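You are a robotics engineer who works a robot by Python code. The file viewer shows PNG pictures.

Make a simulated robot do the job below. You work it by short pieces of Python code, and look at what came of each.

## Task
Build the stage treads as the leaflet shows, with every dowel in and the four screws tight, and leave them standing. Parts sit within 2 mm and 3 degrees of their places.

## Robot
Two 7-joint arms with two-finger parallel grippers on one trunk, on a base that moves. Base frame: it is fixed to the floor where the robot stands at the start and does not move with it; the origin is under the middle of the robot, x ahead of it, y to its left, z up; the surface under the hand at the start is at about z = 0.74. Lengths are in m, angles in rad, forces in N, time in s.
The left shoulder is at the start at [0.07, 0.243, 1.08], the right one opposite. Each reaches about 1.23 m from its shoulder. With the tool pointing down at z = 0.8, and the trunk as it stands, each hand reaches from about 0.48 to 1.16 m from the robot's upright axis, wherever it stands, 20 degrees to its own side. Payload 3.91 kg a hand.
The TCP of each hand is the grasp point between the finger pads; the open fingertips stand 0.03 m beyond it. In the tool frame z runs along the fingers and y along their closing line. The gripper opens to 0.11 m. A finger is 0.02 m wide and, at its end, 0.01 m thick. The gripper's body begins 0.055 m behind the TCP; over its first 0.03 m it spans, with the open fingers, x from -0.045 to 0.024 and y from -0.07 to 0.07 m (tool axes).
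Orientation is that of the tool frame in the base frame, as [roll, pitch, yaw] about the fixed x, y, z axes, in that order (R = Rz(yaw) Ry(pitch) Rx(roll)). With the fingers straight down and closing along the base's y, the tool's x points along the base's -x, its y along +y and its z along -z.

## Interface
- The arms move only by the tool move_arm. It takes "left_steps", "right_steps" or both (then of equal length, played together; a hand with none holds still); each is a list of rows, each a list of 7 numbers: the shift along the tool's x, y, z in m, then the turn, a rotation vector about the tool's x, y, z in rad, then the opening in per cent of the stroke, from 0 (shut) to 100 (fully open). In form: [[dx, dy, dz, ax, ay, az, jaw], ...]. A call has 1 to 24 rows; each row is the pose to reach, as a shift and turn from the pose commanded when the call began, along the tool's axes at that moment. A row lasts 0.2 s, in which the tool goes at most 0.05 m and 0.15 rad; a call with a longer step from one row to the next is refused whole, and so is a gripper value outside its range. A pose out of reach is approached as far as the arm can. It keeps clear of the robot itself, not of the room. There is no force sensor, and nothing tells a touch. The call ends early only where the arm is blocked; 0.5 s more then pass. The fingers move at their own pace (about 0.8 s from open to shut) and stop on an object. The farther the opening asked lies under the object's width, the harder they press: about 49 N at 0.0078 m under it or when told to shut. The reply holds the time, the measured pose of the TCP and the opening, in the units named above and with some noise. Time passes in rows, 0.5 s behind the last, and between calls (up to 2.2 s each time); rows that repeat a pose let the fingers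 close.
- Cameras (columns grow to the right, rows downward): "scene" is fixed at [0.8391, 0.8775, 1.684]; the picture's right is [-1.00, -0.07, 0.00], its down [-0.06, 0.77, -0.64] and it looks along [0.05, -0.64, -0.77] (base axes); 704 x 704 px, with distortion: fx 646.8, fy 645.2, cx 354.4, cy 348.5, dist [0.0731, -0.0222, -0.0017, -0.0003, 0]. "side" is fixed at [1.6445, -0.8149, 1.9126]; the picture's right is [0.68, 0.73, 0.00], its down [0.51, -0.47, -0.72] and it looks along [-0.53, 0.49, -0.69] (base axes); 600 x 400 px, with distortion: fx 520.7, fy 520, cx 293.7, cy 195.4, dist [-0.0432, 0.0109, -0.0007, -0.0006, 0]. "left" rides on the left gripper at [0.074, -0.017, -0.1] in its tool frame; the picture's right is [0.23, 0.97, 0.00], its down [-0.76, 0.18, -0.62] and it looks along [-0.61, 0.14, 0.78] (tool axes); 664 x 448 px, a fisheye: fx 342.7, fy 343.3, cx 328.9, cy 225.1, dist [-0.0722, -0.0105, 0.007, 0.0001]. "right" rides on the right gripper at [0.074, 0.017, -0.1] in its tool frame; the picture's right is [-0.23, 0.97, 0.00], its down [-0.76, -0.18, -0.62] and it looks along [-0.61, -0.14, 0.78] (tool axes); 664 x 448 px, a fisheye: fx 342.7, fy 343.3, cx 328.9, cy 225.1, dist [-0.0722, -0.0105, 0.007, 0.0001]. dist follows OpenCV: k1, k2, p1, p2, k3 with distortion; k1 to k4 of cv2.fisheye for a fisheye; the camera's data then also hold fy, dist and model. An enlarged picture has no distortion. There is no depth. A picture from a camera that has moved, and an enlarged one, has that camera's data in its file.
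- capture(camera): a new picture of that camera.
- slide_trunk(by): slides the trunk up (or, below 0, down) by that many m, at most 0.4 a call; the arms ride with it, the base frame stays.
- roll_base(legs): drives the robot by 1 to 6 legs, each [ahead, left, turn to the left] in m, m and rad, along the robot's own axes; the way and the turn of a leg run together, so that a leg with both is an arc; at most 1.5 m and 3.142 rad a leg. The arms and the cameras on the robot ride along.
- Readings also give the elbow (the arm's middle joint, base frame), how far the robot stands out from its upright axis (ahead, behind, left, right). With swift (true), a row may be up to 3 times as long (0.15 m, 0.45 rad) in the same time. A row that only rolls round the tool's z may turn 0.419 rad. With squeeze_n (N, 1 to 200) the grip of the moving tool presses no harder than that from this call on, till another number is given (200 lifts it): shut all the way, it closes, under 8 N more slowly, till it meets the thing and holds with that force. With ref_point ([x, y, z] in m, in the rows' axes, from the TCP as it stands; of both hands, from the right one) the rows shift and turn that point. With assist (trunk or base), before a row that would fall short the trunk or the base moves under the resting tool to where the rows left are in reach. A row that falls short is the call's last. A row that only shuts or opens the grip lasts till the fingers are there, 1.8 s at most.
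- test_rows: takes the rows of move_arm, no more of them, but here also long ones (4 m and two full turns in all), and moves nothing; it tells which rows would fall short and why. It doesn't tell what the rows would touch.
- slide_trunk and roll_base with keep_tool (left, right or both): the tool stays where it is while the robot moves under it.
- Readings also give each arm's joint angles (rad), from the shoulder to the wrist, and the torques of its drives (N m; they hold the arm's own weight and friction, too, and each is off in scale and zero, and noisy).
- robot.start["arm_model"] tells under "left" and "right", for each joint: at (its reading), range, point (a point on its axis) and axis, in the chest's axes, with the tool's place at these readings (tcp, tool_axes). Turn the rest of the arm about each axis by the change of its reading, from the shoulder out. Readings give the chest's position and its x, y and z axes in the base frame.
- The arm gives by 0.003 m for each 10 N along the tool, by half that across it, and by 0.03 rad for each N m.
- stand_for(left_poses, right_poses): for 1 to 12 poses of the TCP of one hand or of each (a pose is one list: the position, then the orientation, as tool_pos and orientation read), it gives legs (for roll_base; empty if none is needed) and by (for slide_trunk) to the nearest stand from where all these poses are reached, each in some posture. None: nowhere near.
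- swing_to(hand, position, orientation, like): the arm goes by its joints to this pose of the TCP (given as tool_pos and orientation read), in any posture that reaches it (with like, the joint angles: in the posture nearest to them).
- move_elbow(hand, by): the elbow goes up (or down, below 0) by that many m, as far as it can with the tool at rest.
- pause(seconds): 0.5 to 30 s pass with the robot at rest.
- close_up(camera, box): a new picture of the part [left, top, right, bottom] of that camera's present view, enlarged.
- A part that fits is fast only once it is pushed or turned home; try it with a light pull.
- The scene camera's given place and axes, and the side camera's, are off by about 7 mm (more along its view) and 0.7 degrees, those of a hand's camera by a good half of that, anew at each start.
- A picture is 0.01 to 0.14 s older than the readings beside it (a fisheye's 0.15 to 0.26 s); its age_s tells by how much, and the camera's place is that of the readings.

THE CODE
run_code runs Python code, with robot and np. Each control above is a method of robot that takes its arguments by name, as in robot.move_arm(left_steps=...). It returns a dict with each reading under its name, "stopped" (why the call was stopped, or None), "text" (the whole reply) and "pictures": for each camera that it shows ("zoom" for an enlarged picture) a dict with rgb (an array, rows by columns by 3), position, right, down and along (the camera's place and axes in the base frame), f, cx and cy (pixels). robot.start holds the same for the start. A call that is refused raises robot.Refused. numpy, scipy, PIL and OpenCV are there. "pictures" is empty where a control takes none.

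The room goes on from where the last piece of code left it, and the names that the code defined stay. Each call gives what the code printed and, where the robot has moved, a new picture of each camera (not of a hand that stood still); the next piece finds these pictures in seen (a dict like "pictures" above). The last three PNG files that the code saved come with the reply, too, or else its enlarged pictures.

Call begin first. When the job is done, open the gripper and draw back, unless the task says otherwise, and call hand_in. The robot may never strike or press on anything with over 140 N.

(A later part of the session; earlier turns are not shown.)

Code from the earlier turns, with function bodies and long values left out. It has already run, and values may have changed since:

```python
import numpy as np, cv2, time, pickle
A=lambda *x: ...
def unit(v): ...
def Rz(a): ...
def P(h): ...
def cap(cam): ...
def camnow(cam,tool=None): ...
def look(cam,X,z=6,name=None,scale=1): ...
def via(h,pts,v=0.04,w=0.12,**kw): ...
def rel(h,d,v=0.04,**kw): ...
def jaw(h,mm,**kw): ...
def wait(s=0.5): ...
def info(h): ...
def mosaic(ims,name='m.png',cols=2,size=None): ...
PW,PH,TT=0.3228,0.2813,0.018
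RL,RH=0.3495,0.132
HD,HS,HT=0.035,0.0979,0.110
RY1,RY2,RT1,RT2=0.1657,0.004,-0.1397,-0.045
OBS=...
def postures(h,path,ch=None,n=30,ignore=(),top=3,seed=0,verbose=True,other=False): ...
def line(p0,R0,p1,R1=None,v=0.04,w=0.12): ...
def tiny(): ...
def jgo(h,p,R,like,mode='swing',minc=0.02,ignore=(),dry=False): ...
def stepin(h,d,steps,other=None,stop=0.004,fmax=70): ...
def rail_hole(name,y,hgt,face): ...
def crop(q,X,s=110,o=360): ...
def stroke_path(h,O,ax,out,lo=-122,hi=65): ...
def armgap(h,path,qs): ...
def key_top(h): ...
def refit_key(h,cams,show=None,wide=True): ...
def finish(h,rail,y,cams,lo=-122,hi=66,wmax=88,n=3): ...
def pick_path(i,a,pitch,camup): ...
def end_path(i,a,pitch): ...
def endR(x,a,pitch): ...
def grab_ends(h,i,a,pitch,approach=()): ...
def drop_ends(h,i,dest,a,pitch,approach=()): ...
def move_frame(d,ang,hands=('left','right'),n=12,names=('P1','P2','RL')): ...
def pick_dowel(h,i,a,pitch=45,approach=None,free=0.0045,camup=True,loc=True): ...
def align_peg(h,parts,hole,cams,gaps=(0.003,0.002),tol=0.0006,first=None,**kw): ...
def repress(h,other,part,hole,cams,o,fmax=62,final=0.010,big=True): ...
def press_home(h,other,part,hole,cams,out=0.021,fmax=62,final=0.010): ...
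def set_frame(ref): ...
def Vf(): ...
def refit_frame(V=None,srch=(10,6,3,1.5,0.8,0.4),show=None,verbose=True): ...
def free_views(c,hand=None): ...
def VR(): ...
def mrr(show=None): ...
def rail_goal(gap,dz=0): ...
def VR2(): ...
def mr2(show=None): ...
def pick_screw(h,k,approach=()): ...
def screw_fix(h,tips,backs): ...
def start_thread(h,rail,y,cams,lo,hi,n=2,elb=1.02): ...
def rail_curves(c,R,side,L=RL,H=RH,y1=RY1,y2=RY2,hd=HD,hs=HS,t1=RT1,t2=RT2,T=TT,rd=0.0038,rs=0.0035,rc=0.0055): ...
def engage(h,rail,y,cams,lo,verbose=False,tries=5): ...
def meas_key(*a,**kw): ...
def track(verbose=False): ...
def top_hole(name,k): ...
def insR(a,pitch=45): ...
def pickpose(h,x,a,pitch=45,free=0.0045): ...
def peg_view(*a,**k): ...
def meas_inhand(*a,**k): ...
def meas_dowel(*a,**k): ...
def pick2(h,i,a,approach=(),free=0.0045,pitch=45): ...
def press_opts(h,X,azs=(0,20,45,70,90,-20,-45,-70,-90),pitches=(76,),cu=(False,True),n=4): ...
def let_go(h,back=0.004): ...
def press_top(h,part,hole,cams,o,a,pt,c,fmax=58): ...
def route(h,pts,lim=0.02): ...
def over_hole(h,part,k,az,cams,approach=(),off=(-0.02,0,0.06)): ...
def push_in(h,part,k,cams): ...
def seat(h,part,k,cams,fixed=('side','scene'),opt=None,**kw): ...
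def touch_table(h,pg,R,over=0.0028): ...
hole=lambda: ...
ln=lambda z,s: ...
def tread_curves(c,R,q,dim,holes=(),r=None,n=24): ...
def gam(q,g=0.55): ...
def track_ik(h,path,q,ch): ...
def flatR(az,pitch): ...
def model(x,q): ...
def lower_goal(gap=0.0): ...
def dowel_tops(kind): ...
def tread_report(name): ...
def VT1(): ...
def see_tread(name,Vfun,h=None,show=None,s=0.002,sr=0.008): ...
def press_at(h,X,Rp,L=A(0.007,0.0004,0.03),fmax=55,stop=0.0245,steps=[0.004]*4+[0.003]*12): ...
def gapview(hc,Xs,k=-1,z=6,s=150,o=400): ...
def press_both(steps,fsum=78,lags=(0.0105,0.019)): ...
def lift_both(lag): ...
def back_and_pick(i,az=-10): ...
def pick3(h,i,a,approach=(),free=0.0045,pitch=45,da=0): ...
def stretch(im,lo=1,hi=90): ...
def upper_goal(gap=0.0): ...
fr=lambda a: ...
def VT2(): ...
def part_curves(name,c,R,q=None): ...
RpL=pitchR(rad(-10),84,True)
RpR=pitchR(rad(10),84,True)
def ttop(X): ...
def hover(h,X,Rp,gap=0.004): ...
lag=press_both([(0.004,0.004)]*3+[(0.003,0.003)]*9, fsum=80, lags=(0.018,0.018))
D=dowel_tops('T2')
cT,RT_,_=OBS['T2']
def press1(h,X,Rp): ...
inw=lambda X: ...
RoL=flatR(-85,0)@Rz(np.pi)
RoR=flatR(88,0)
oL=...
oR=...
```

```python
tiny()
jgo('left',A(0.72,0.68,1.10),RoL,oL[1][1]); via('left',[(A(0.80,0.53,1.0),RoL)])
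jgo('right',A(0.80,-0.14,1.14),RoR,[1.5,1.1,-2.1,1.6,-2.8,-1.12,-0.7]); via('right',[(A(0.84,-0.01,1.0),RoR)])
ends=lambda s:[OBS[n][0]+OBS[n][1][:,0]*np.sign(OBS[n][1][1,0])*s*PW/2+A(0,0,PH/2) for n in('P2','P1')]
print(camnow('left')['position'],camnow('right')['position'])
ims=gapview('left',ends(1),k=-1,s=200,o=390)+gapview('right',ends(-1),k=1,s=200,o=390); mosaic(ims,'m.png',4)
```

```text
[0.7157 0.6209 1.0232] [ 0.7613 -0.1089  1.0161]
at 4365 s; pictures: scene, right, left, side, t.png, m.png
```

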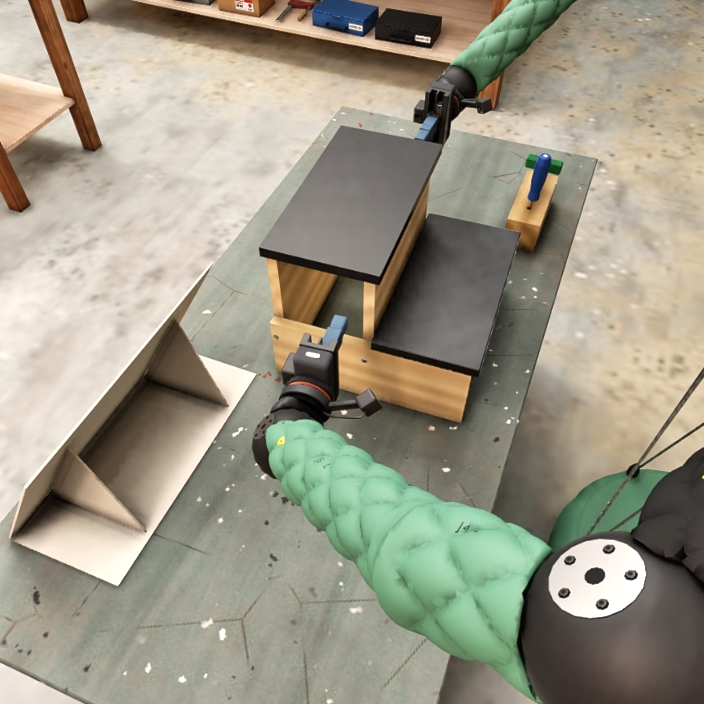

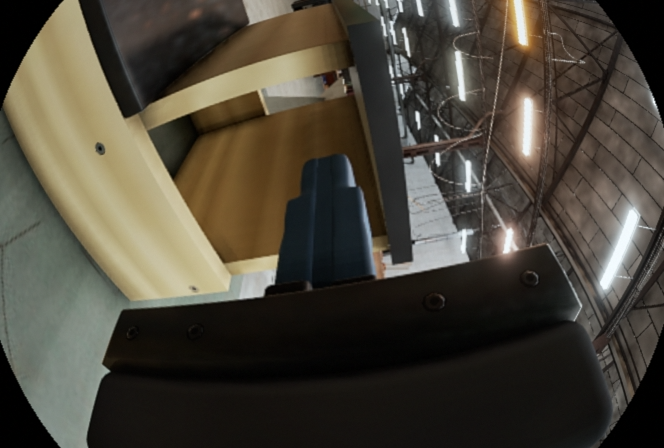

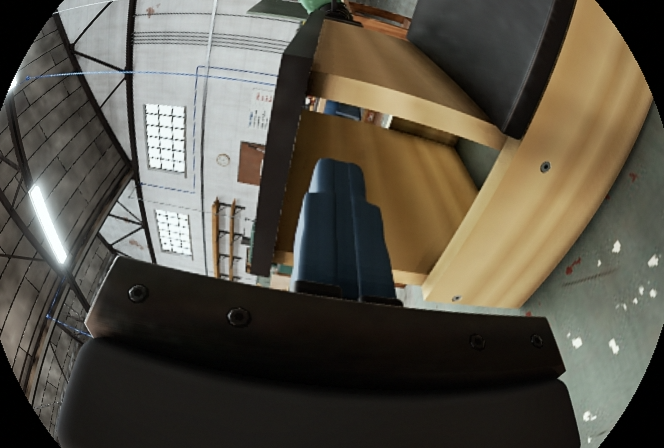

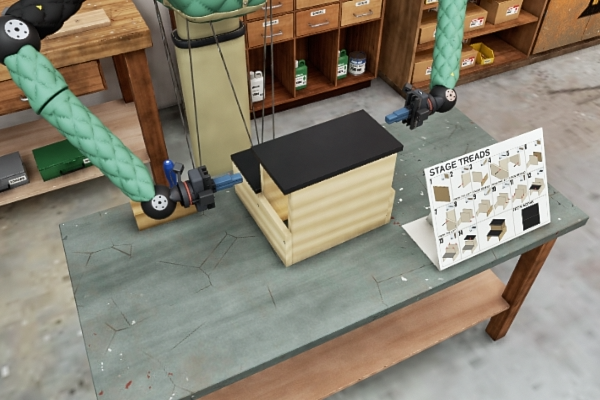

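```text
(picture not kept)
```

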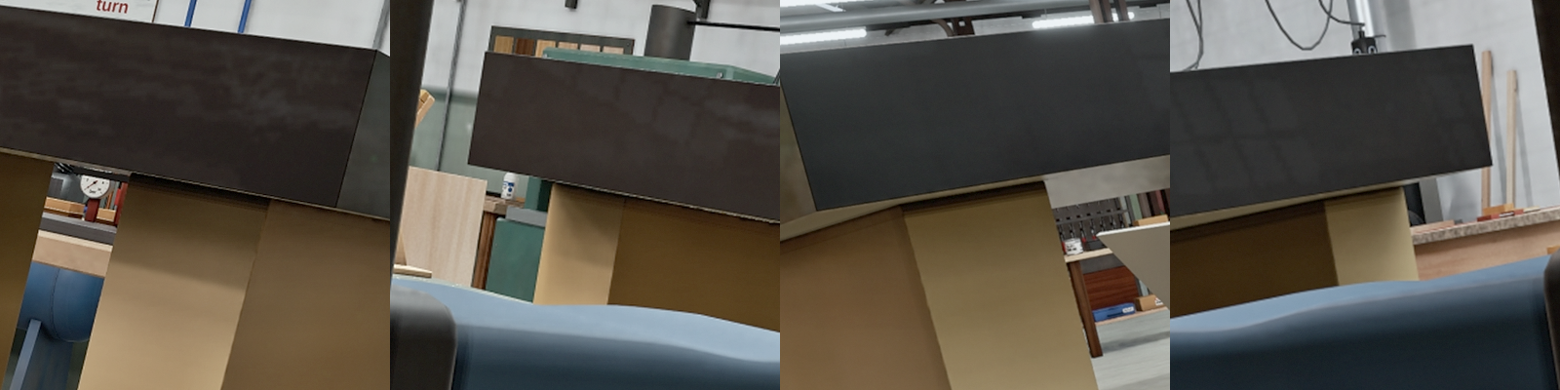

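```python
tiny()
via('left',[(A(0.84,0.53,0.90),RoL)]); via('right',[(A(0.86,-0.02,0.90),RoR)]); wait(0.7)
ims=[]
for h,rail,k in (('left','RL',-1),('right','RR',1)):
    for y,pan in ((RY2,'P2'),(RY1,'P1')):
        O,_=rail_hole(rail,y,HS,1); J,_=rail_hole(rail,y,RH,-1)
        ims+=[np.rot90(crop(look(h,O,6),O,110,390),k),np.rot90(crop(look(h,J,6),J,170,390),k)]
mosaic(ims,'m.png',4)
s0=robot.start['pictures']['side']['rgb']; s1=cap('side')['rgb']; mosaic([s0,s1],'a.png',2,size=790)
```

```text
at 4368 s; pictures: scene, right, left, side, t.png, m.png, a.png
```

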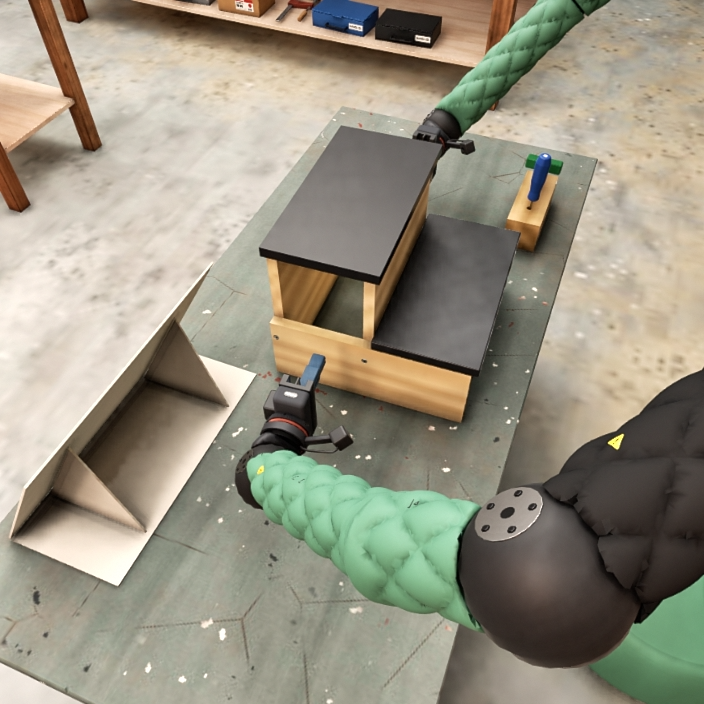

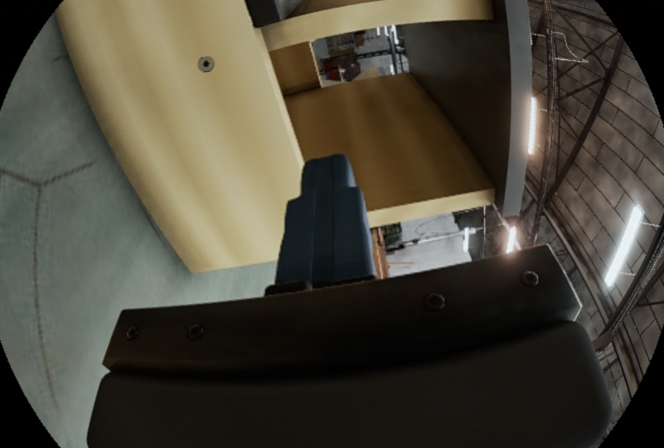

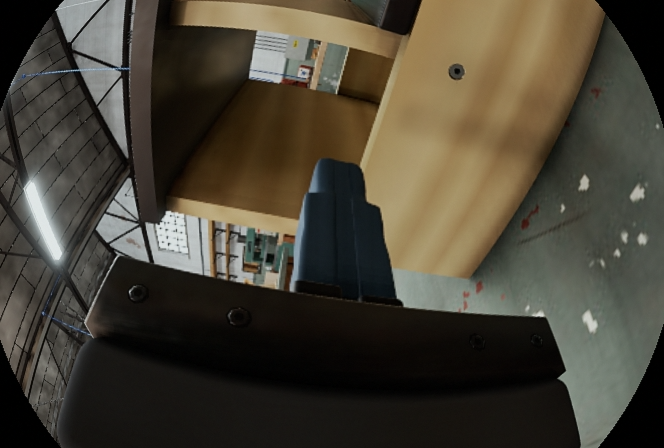

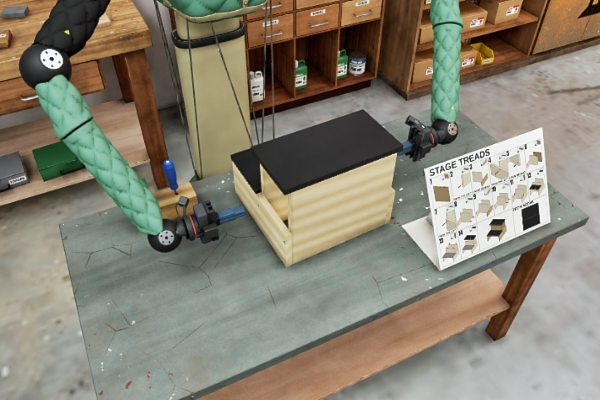

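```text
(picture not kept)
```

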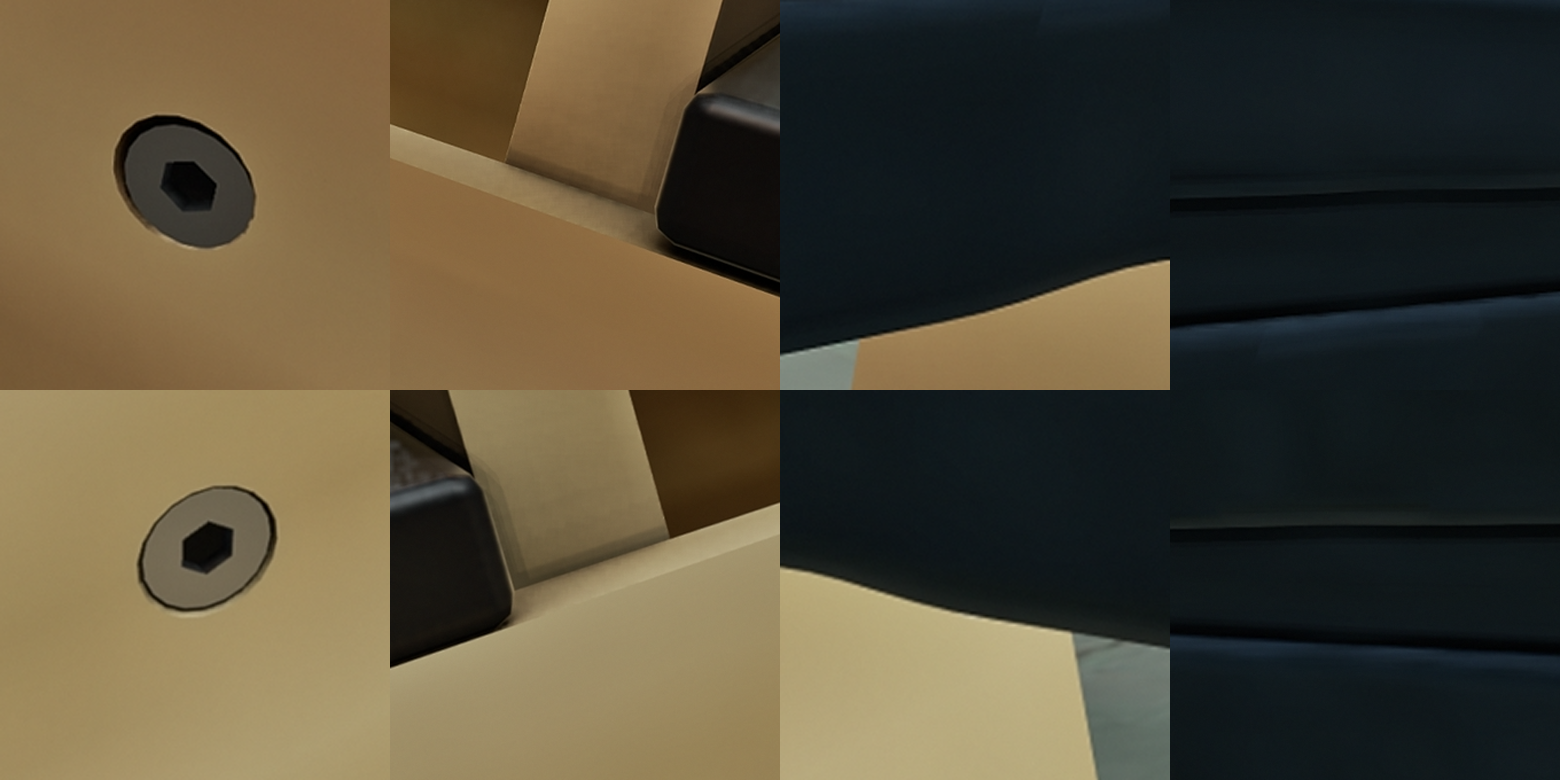

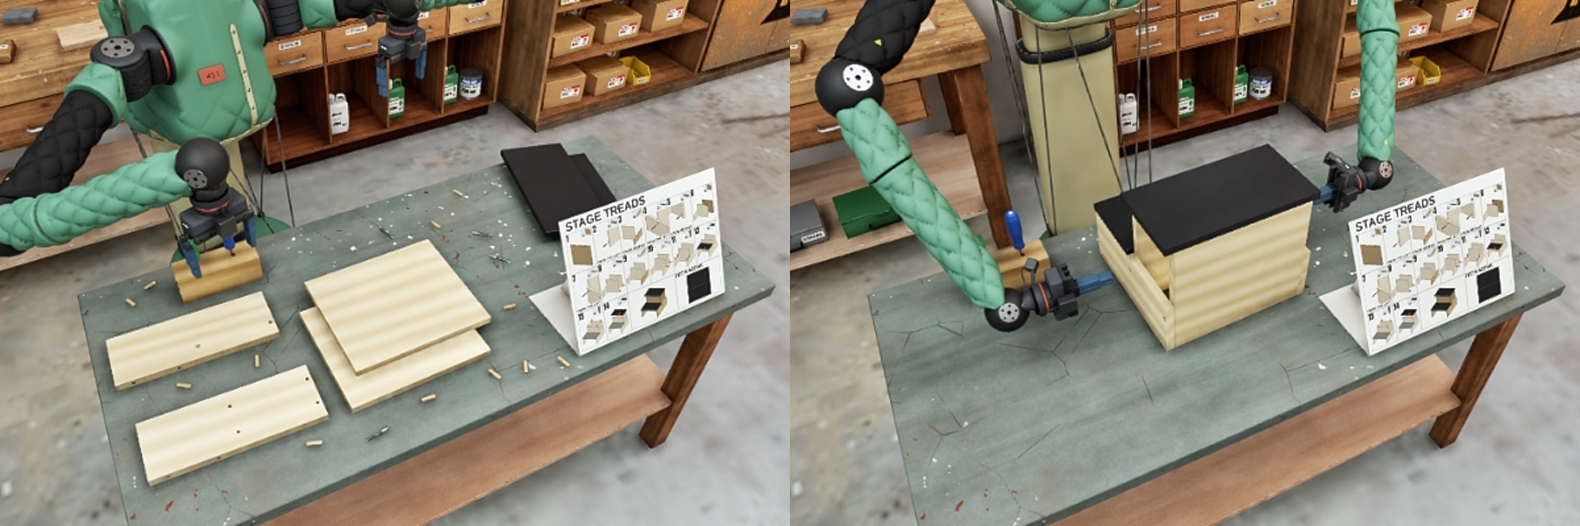

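```python
tiny()
via('left',[(A(0.87,0.53,0.975),RoL)]); via('right',[(A(0.90,-0.02,0.975),RoR)]); wait(0.7)
ims=[]
for h,rail,k in (('left','RL',-1),('right','RR',1)):
    O,_=rail_hole(rail,RY1,HS,1); J,_=rail_hole(rail,RY1,RH,-1)
    ims+=[np.rot90(crop(look(h,O,6),O,90,390),k),np.rot90(crop(look(h,J,6),J,140,390),k)]
mosaic(ims,'m.png',4)
via('left',[(A(0.80,0.60,1.02),RoL),(A(0.62,0.72,1.12),flatR(-60,0)@Rz(np.pi))])
via('right',[(A(0.84,-0.08,1.06),RoR),(A(0.66,-0.26,1.16),flatR(60,0))])
jaw('left',110,safe=False); jaw('right',110,safe=False); info('left'); info('right')
s0=robot.start['pictures']['scene']['rgb']; s1=cap('scene')['rgb']
cr=lambda s:cv2.resize(s[120:280,470:630],(480,480),interpolation=cv2.INTER_CUBIC)
mosaic([cr(s0),cr(s1)],'a.png',2)
```

```text
left p [0.6192 0.7212 1.1177] z [ 0.5   -0.866 -0.004] x [-0.866 -0.5    0.002] w 110.1 err [-0.8  1.2 -2.3] [3. 4. 0.] q [ 1.18  1.66 -1.87  2.    0.42  0.84  2.22] elb [0.15 1.03 1.43]
right p [ 0.6588 -0.2609  1.1595] z [0.499 0.867 0.001] x [-0.867  0.499  0.002] w 110.1 err [-1.2 -0.9 -0.5] [2. 1. 1.] q [ 1.59  1.62 -2.14  1.94 -2.82 -0.83 -0.72] elb [ 0.14 -0.54  1.41]
at 4380 s; pictures: scene, right, left, side, t.png, m.png, a.png
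```

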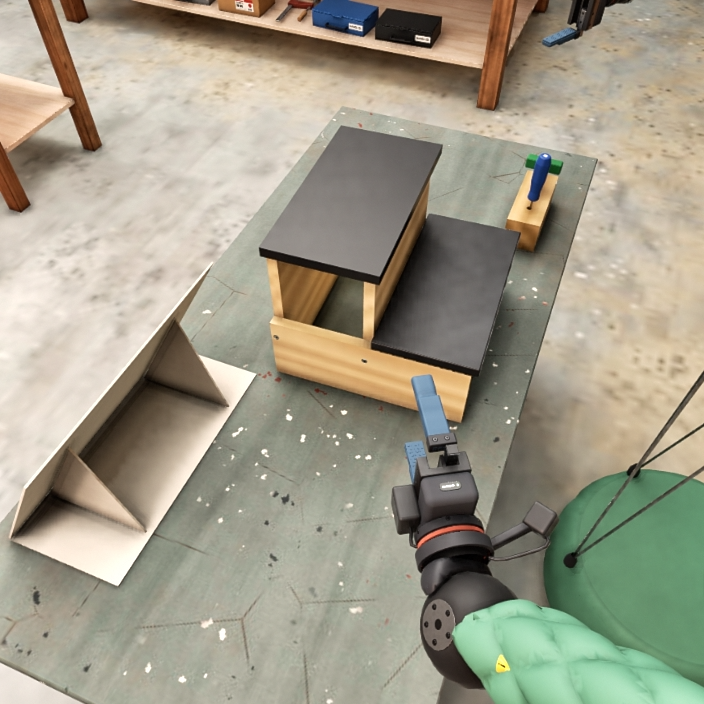

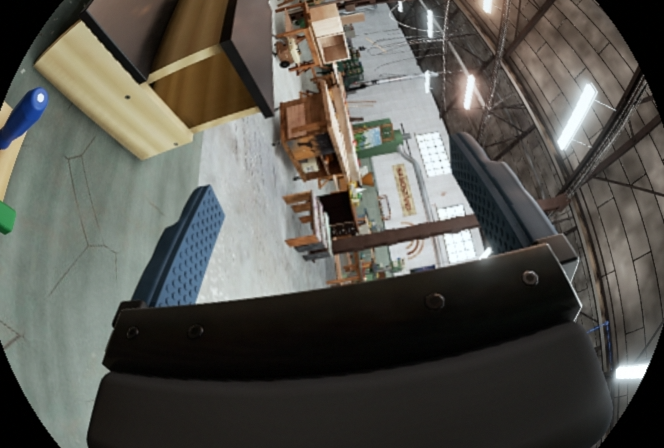

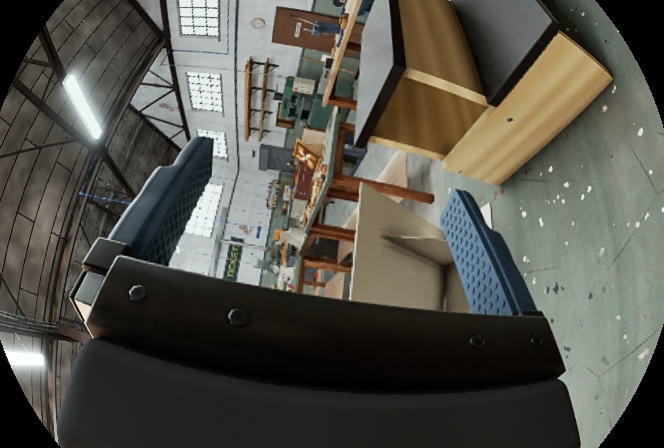

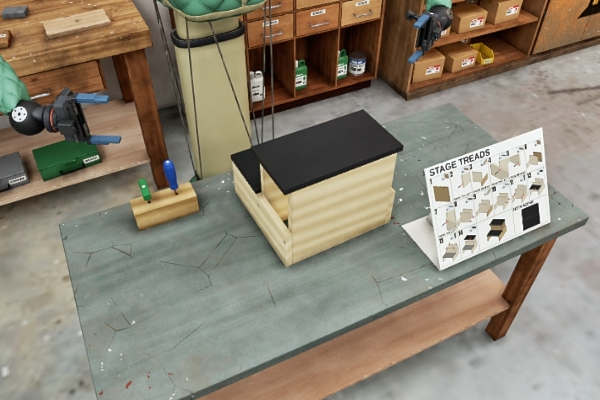

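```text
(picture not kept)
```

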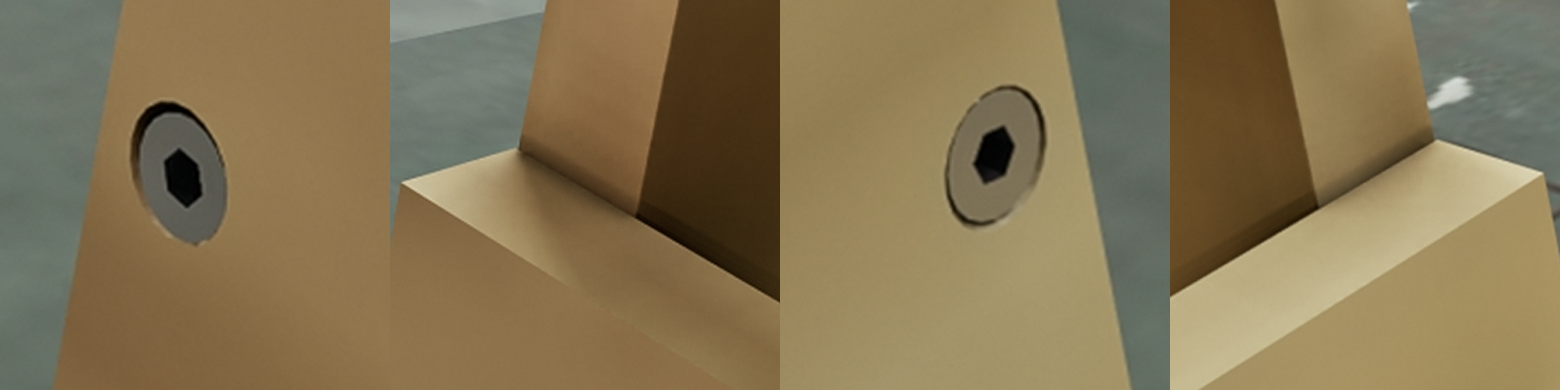

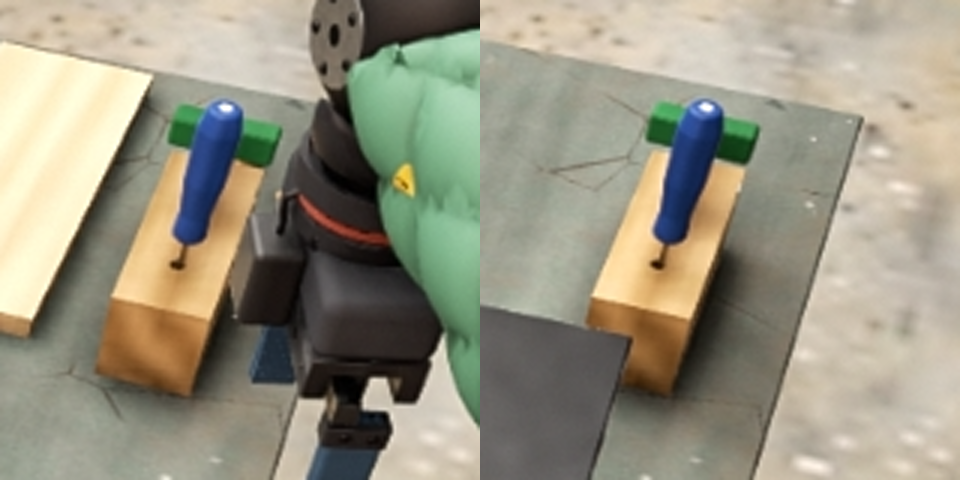

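Request:
hand_in()

```text
Handed in.
```

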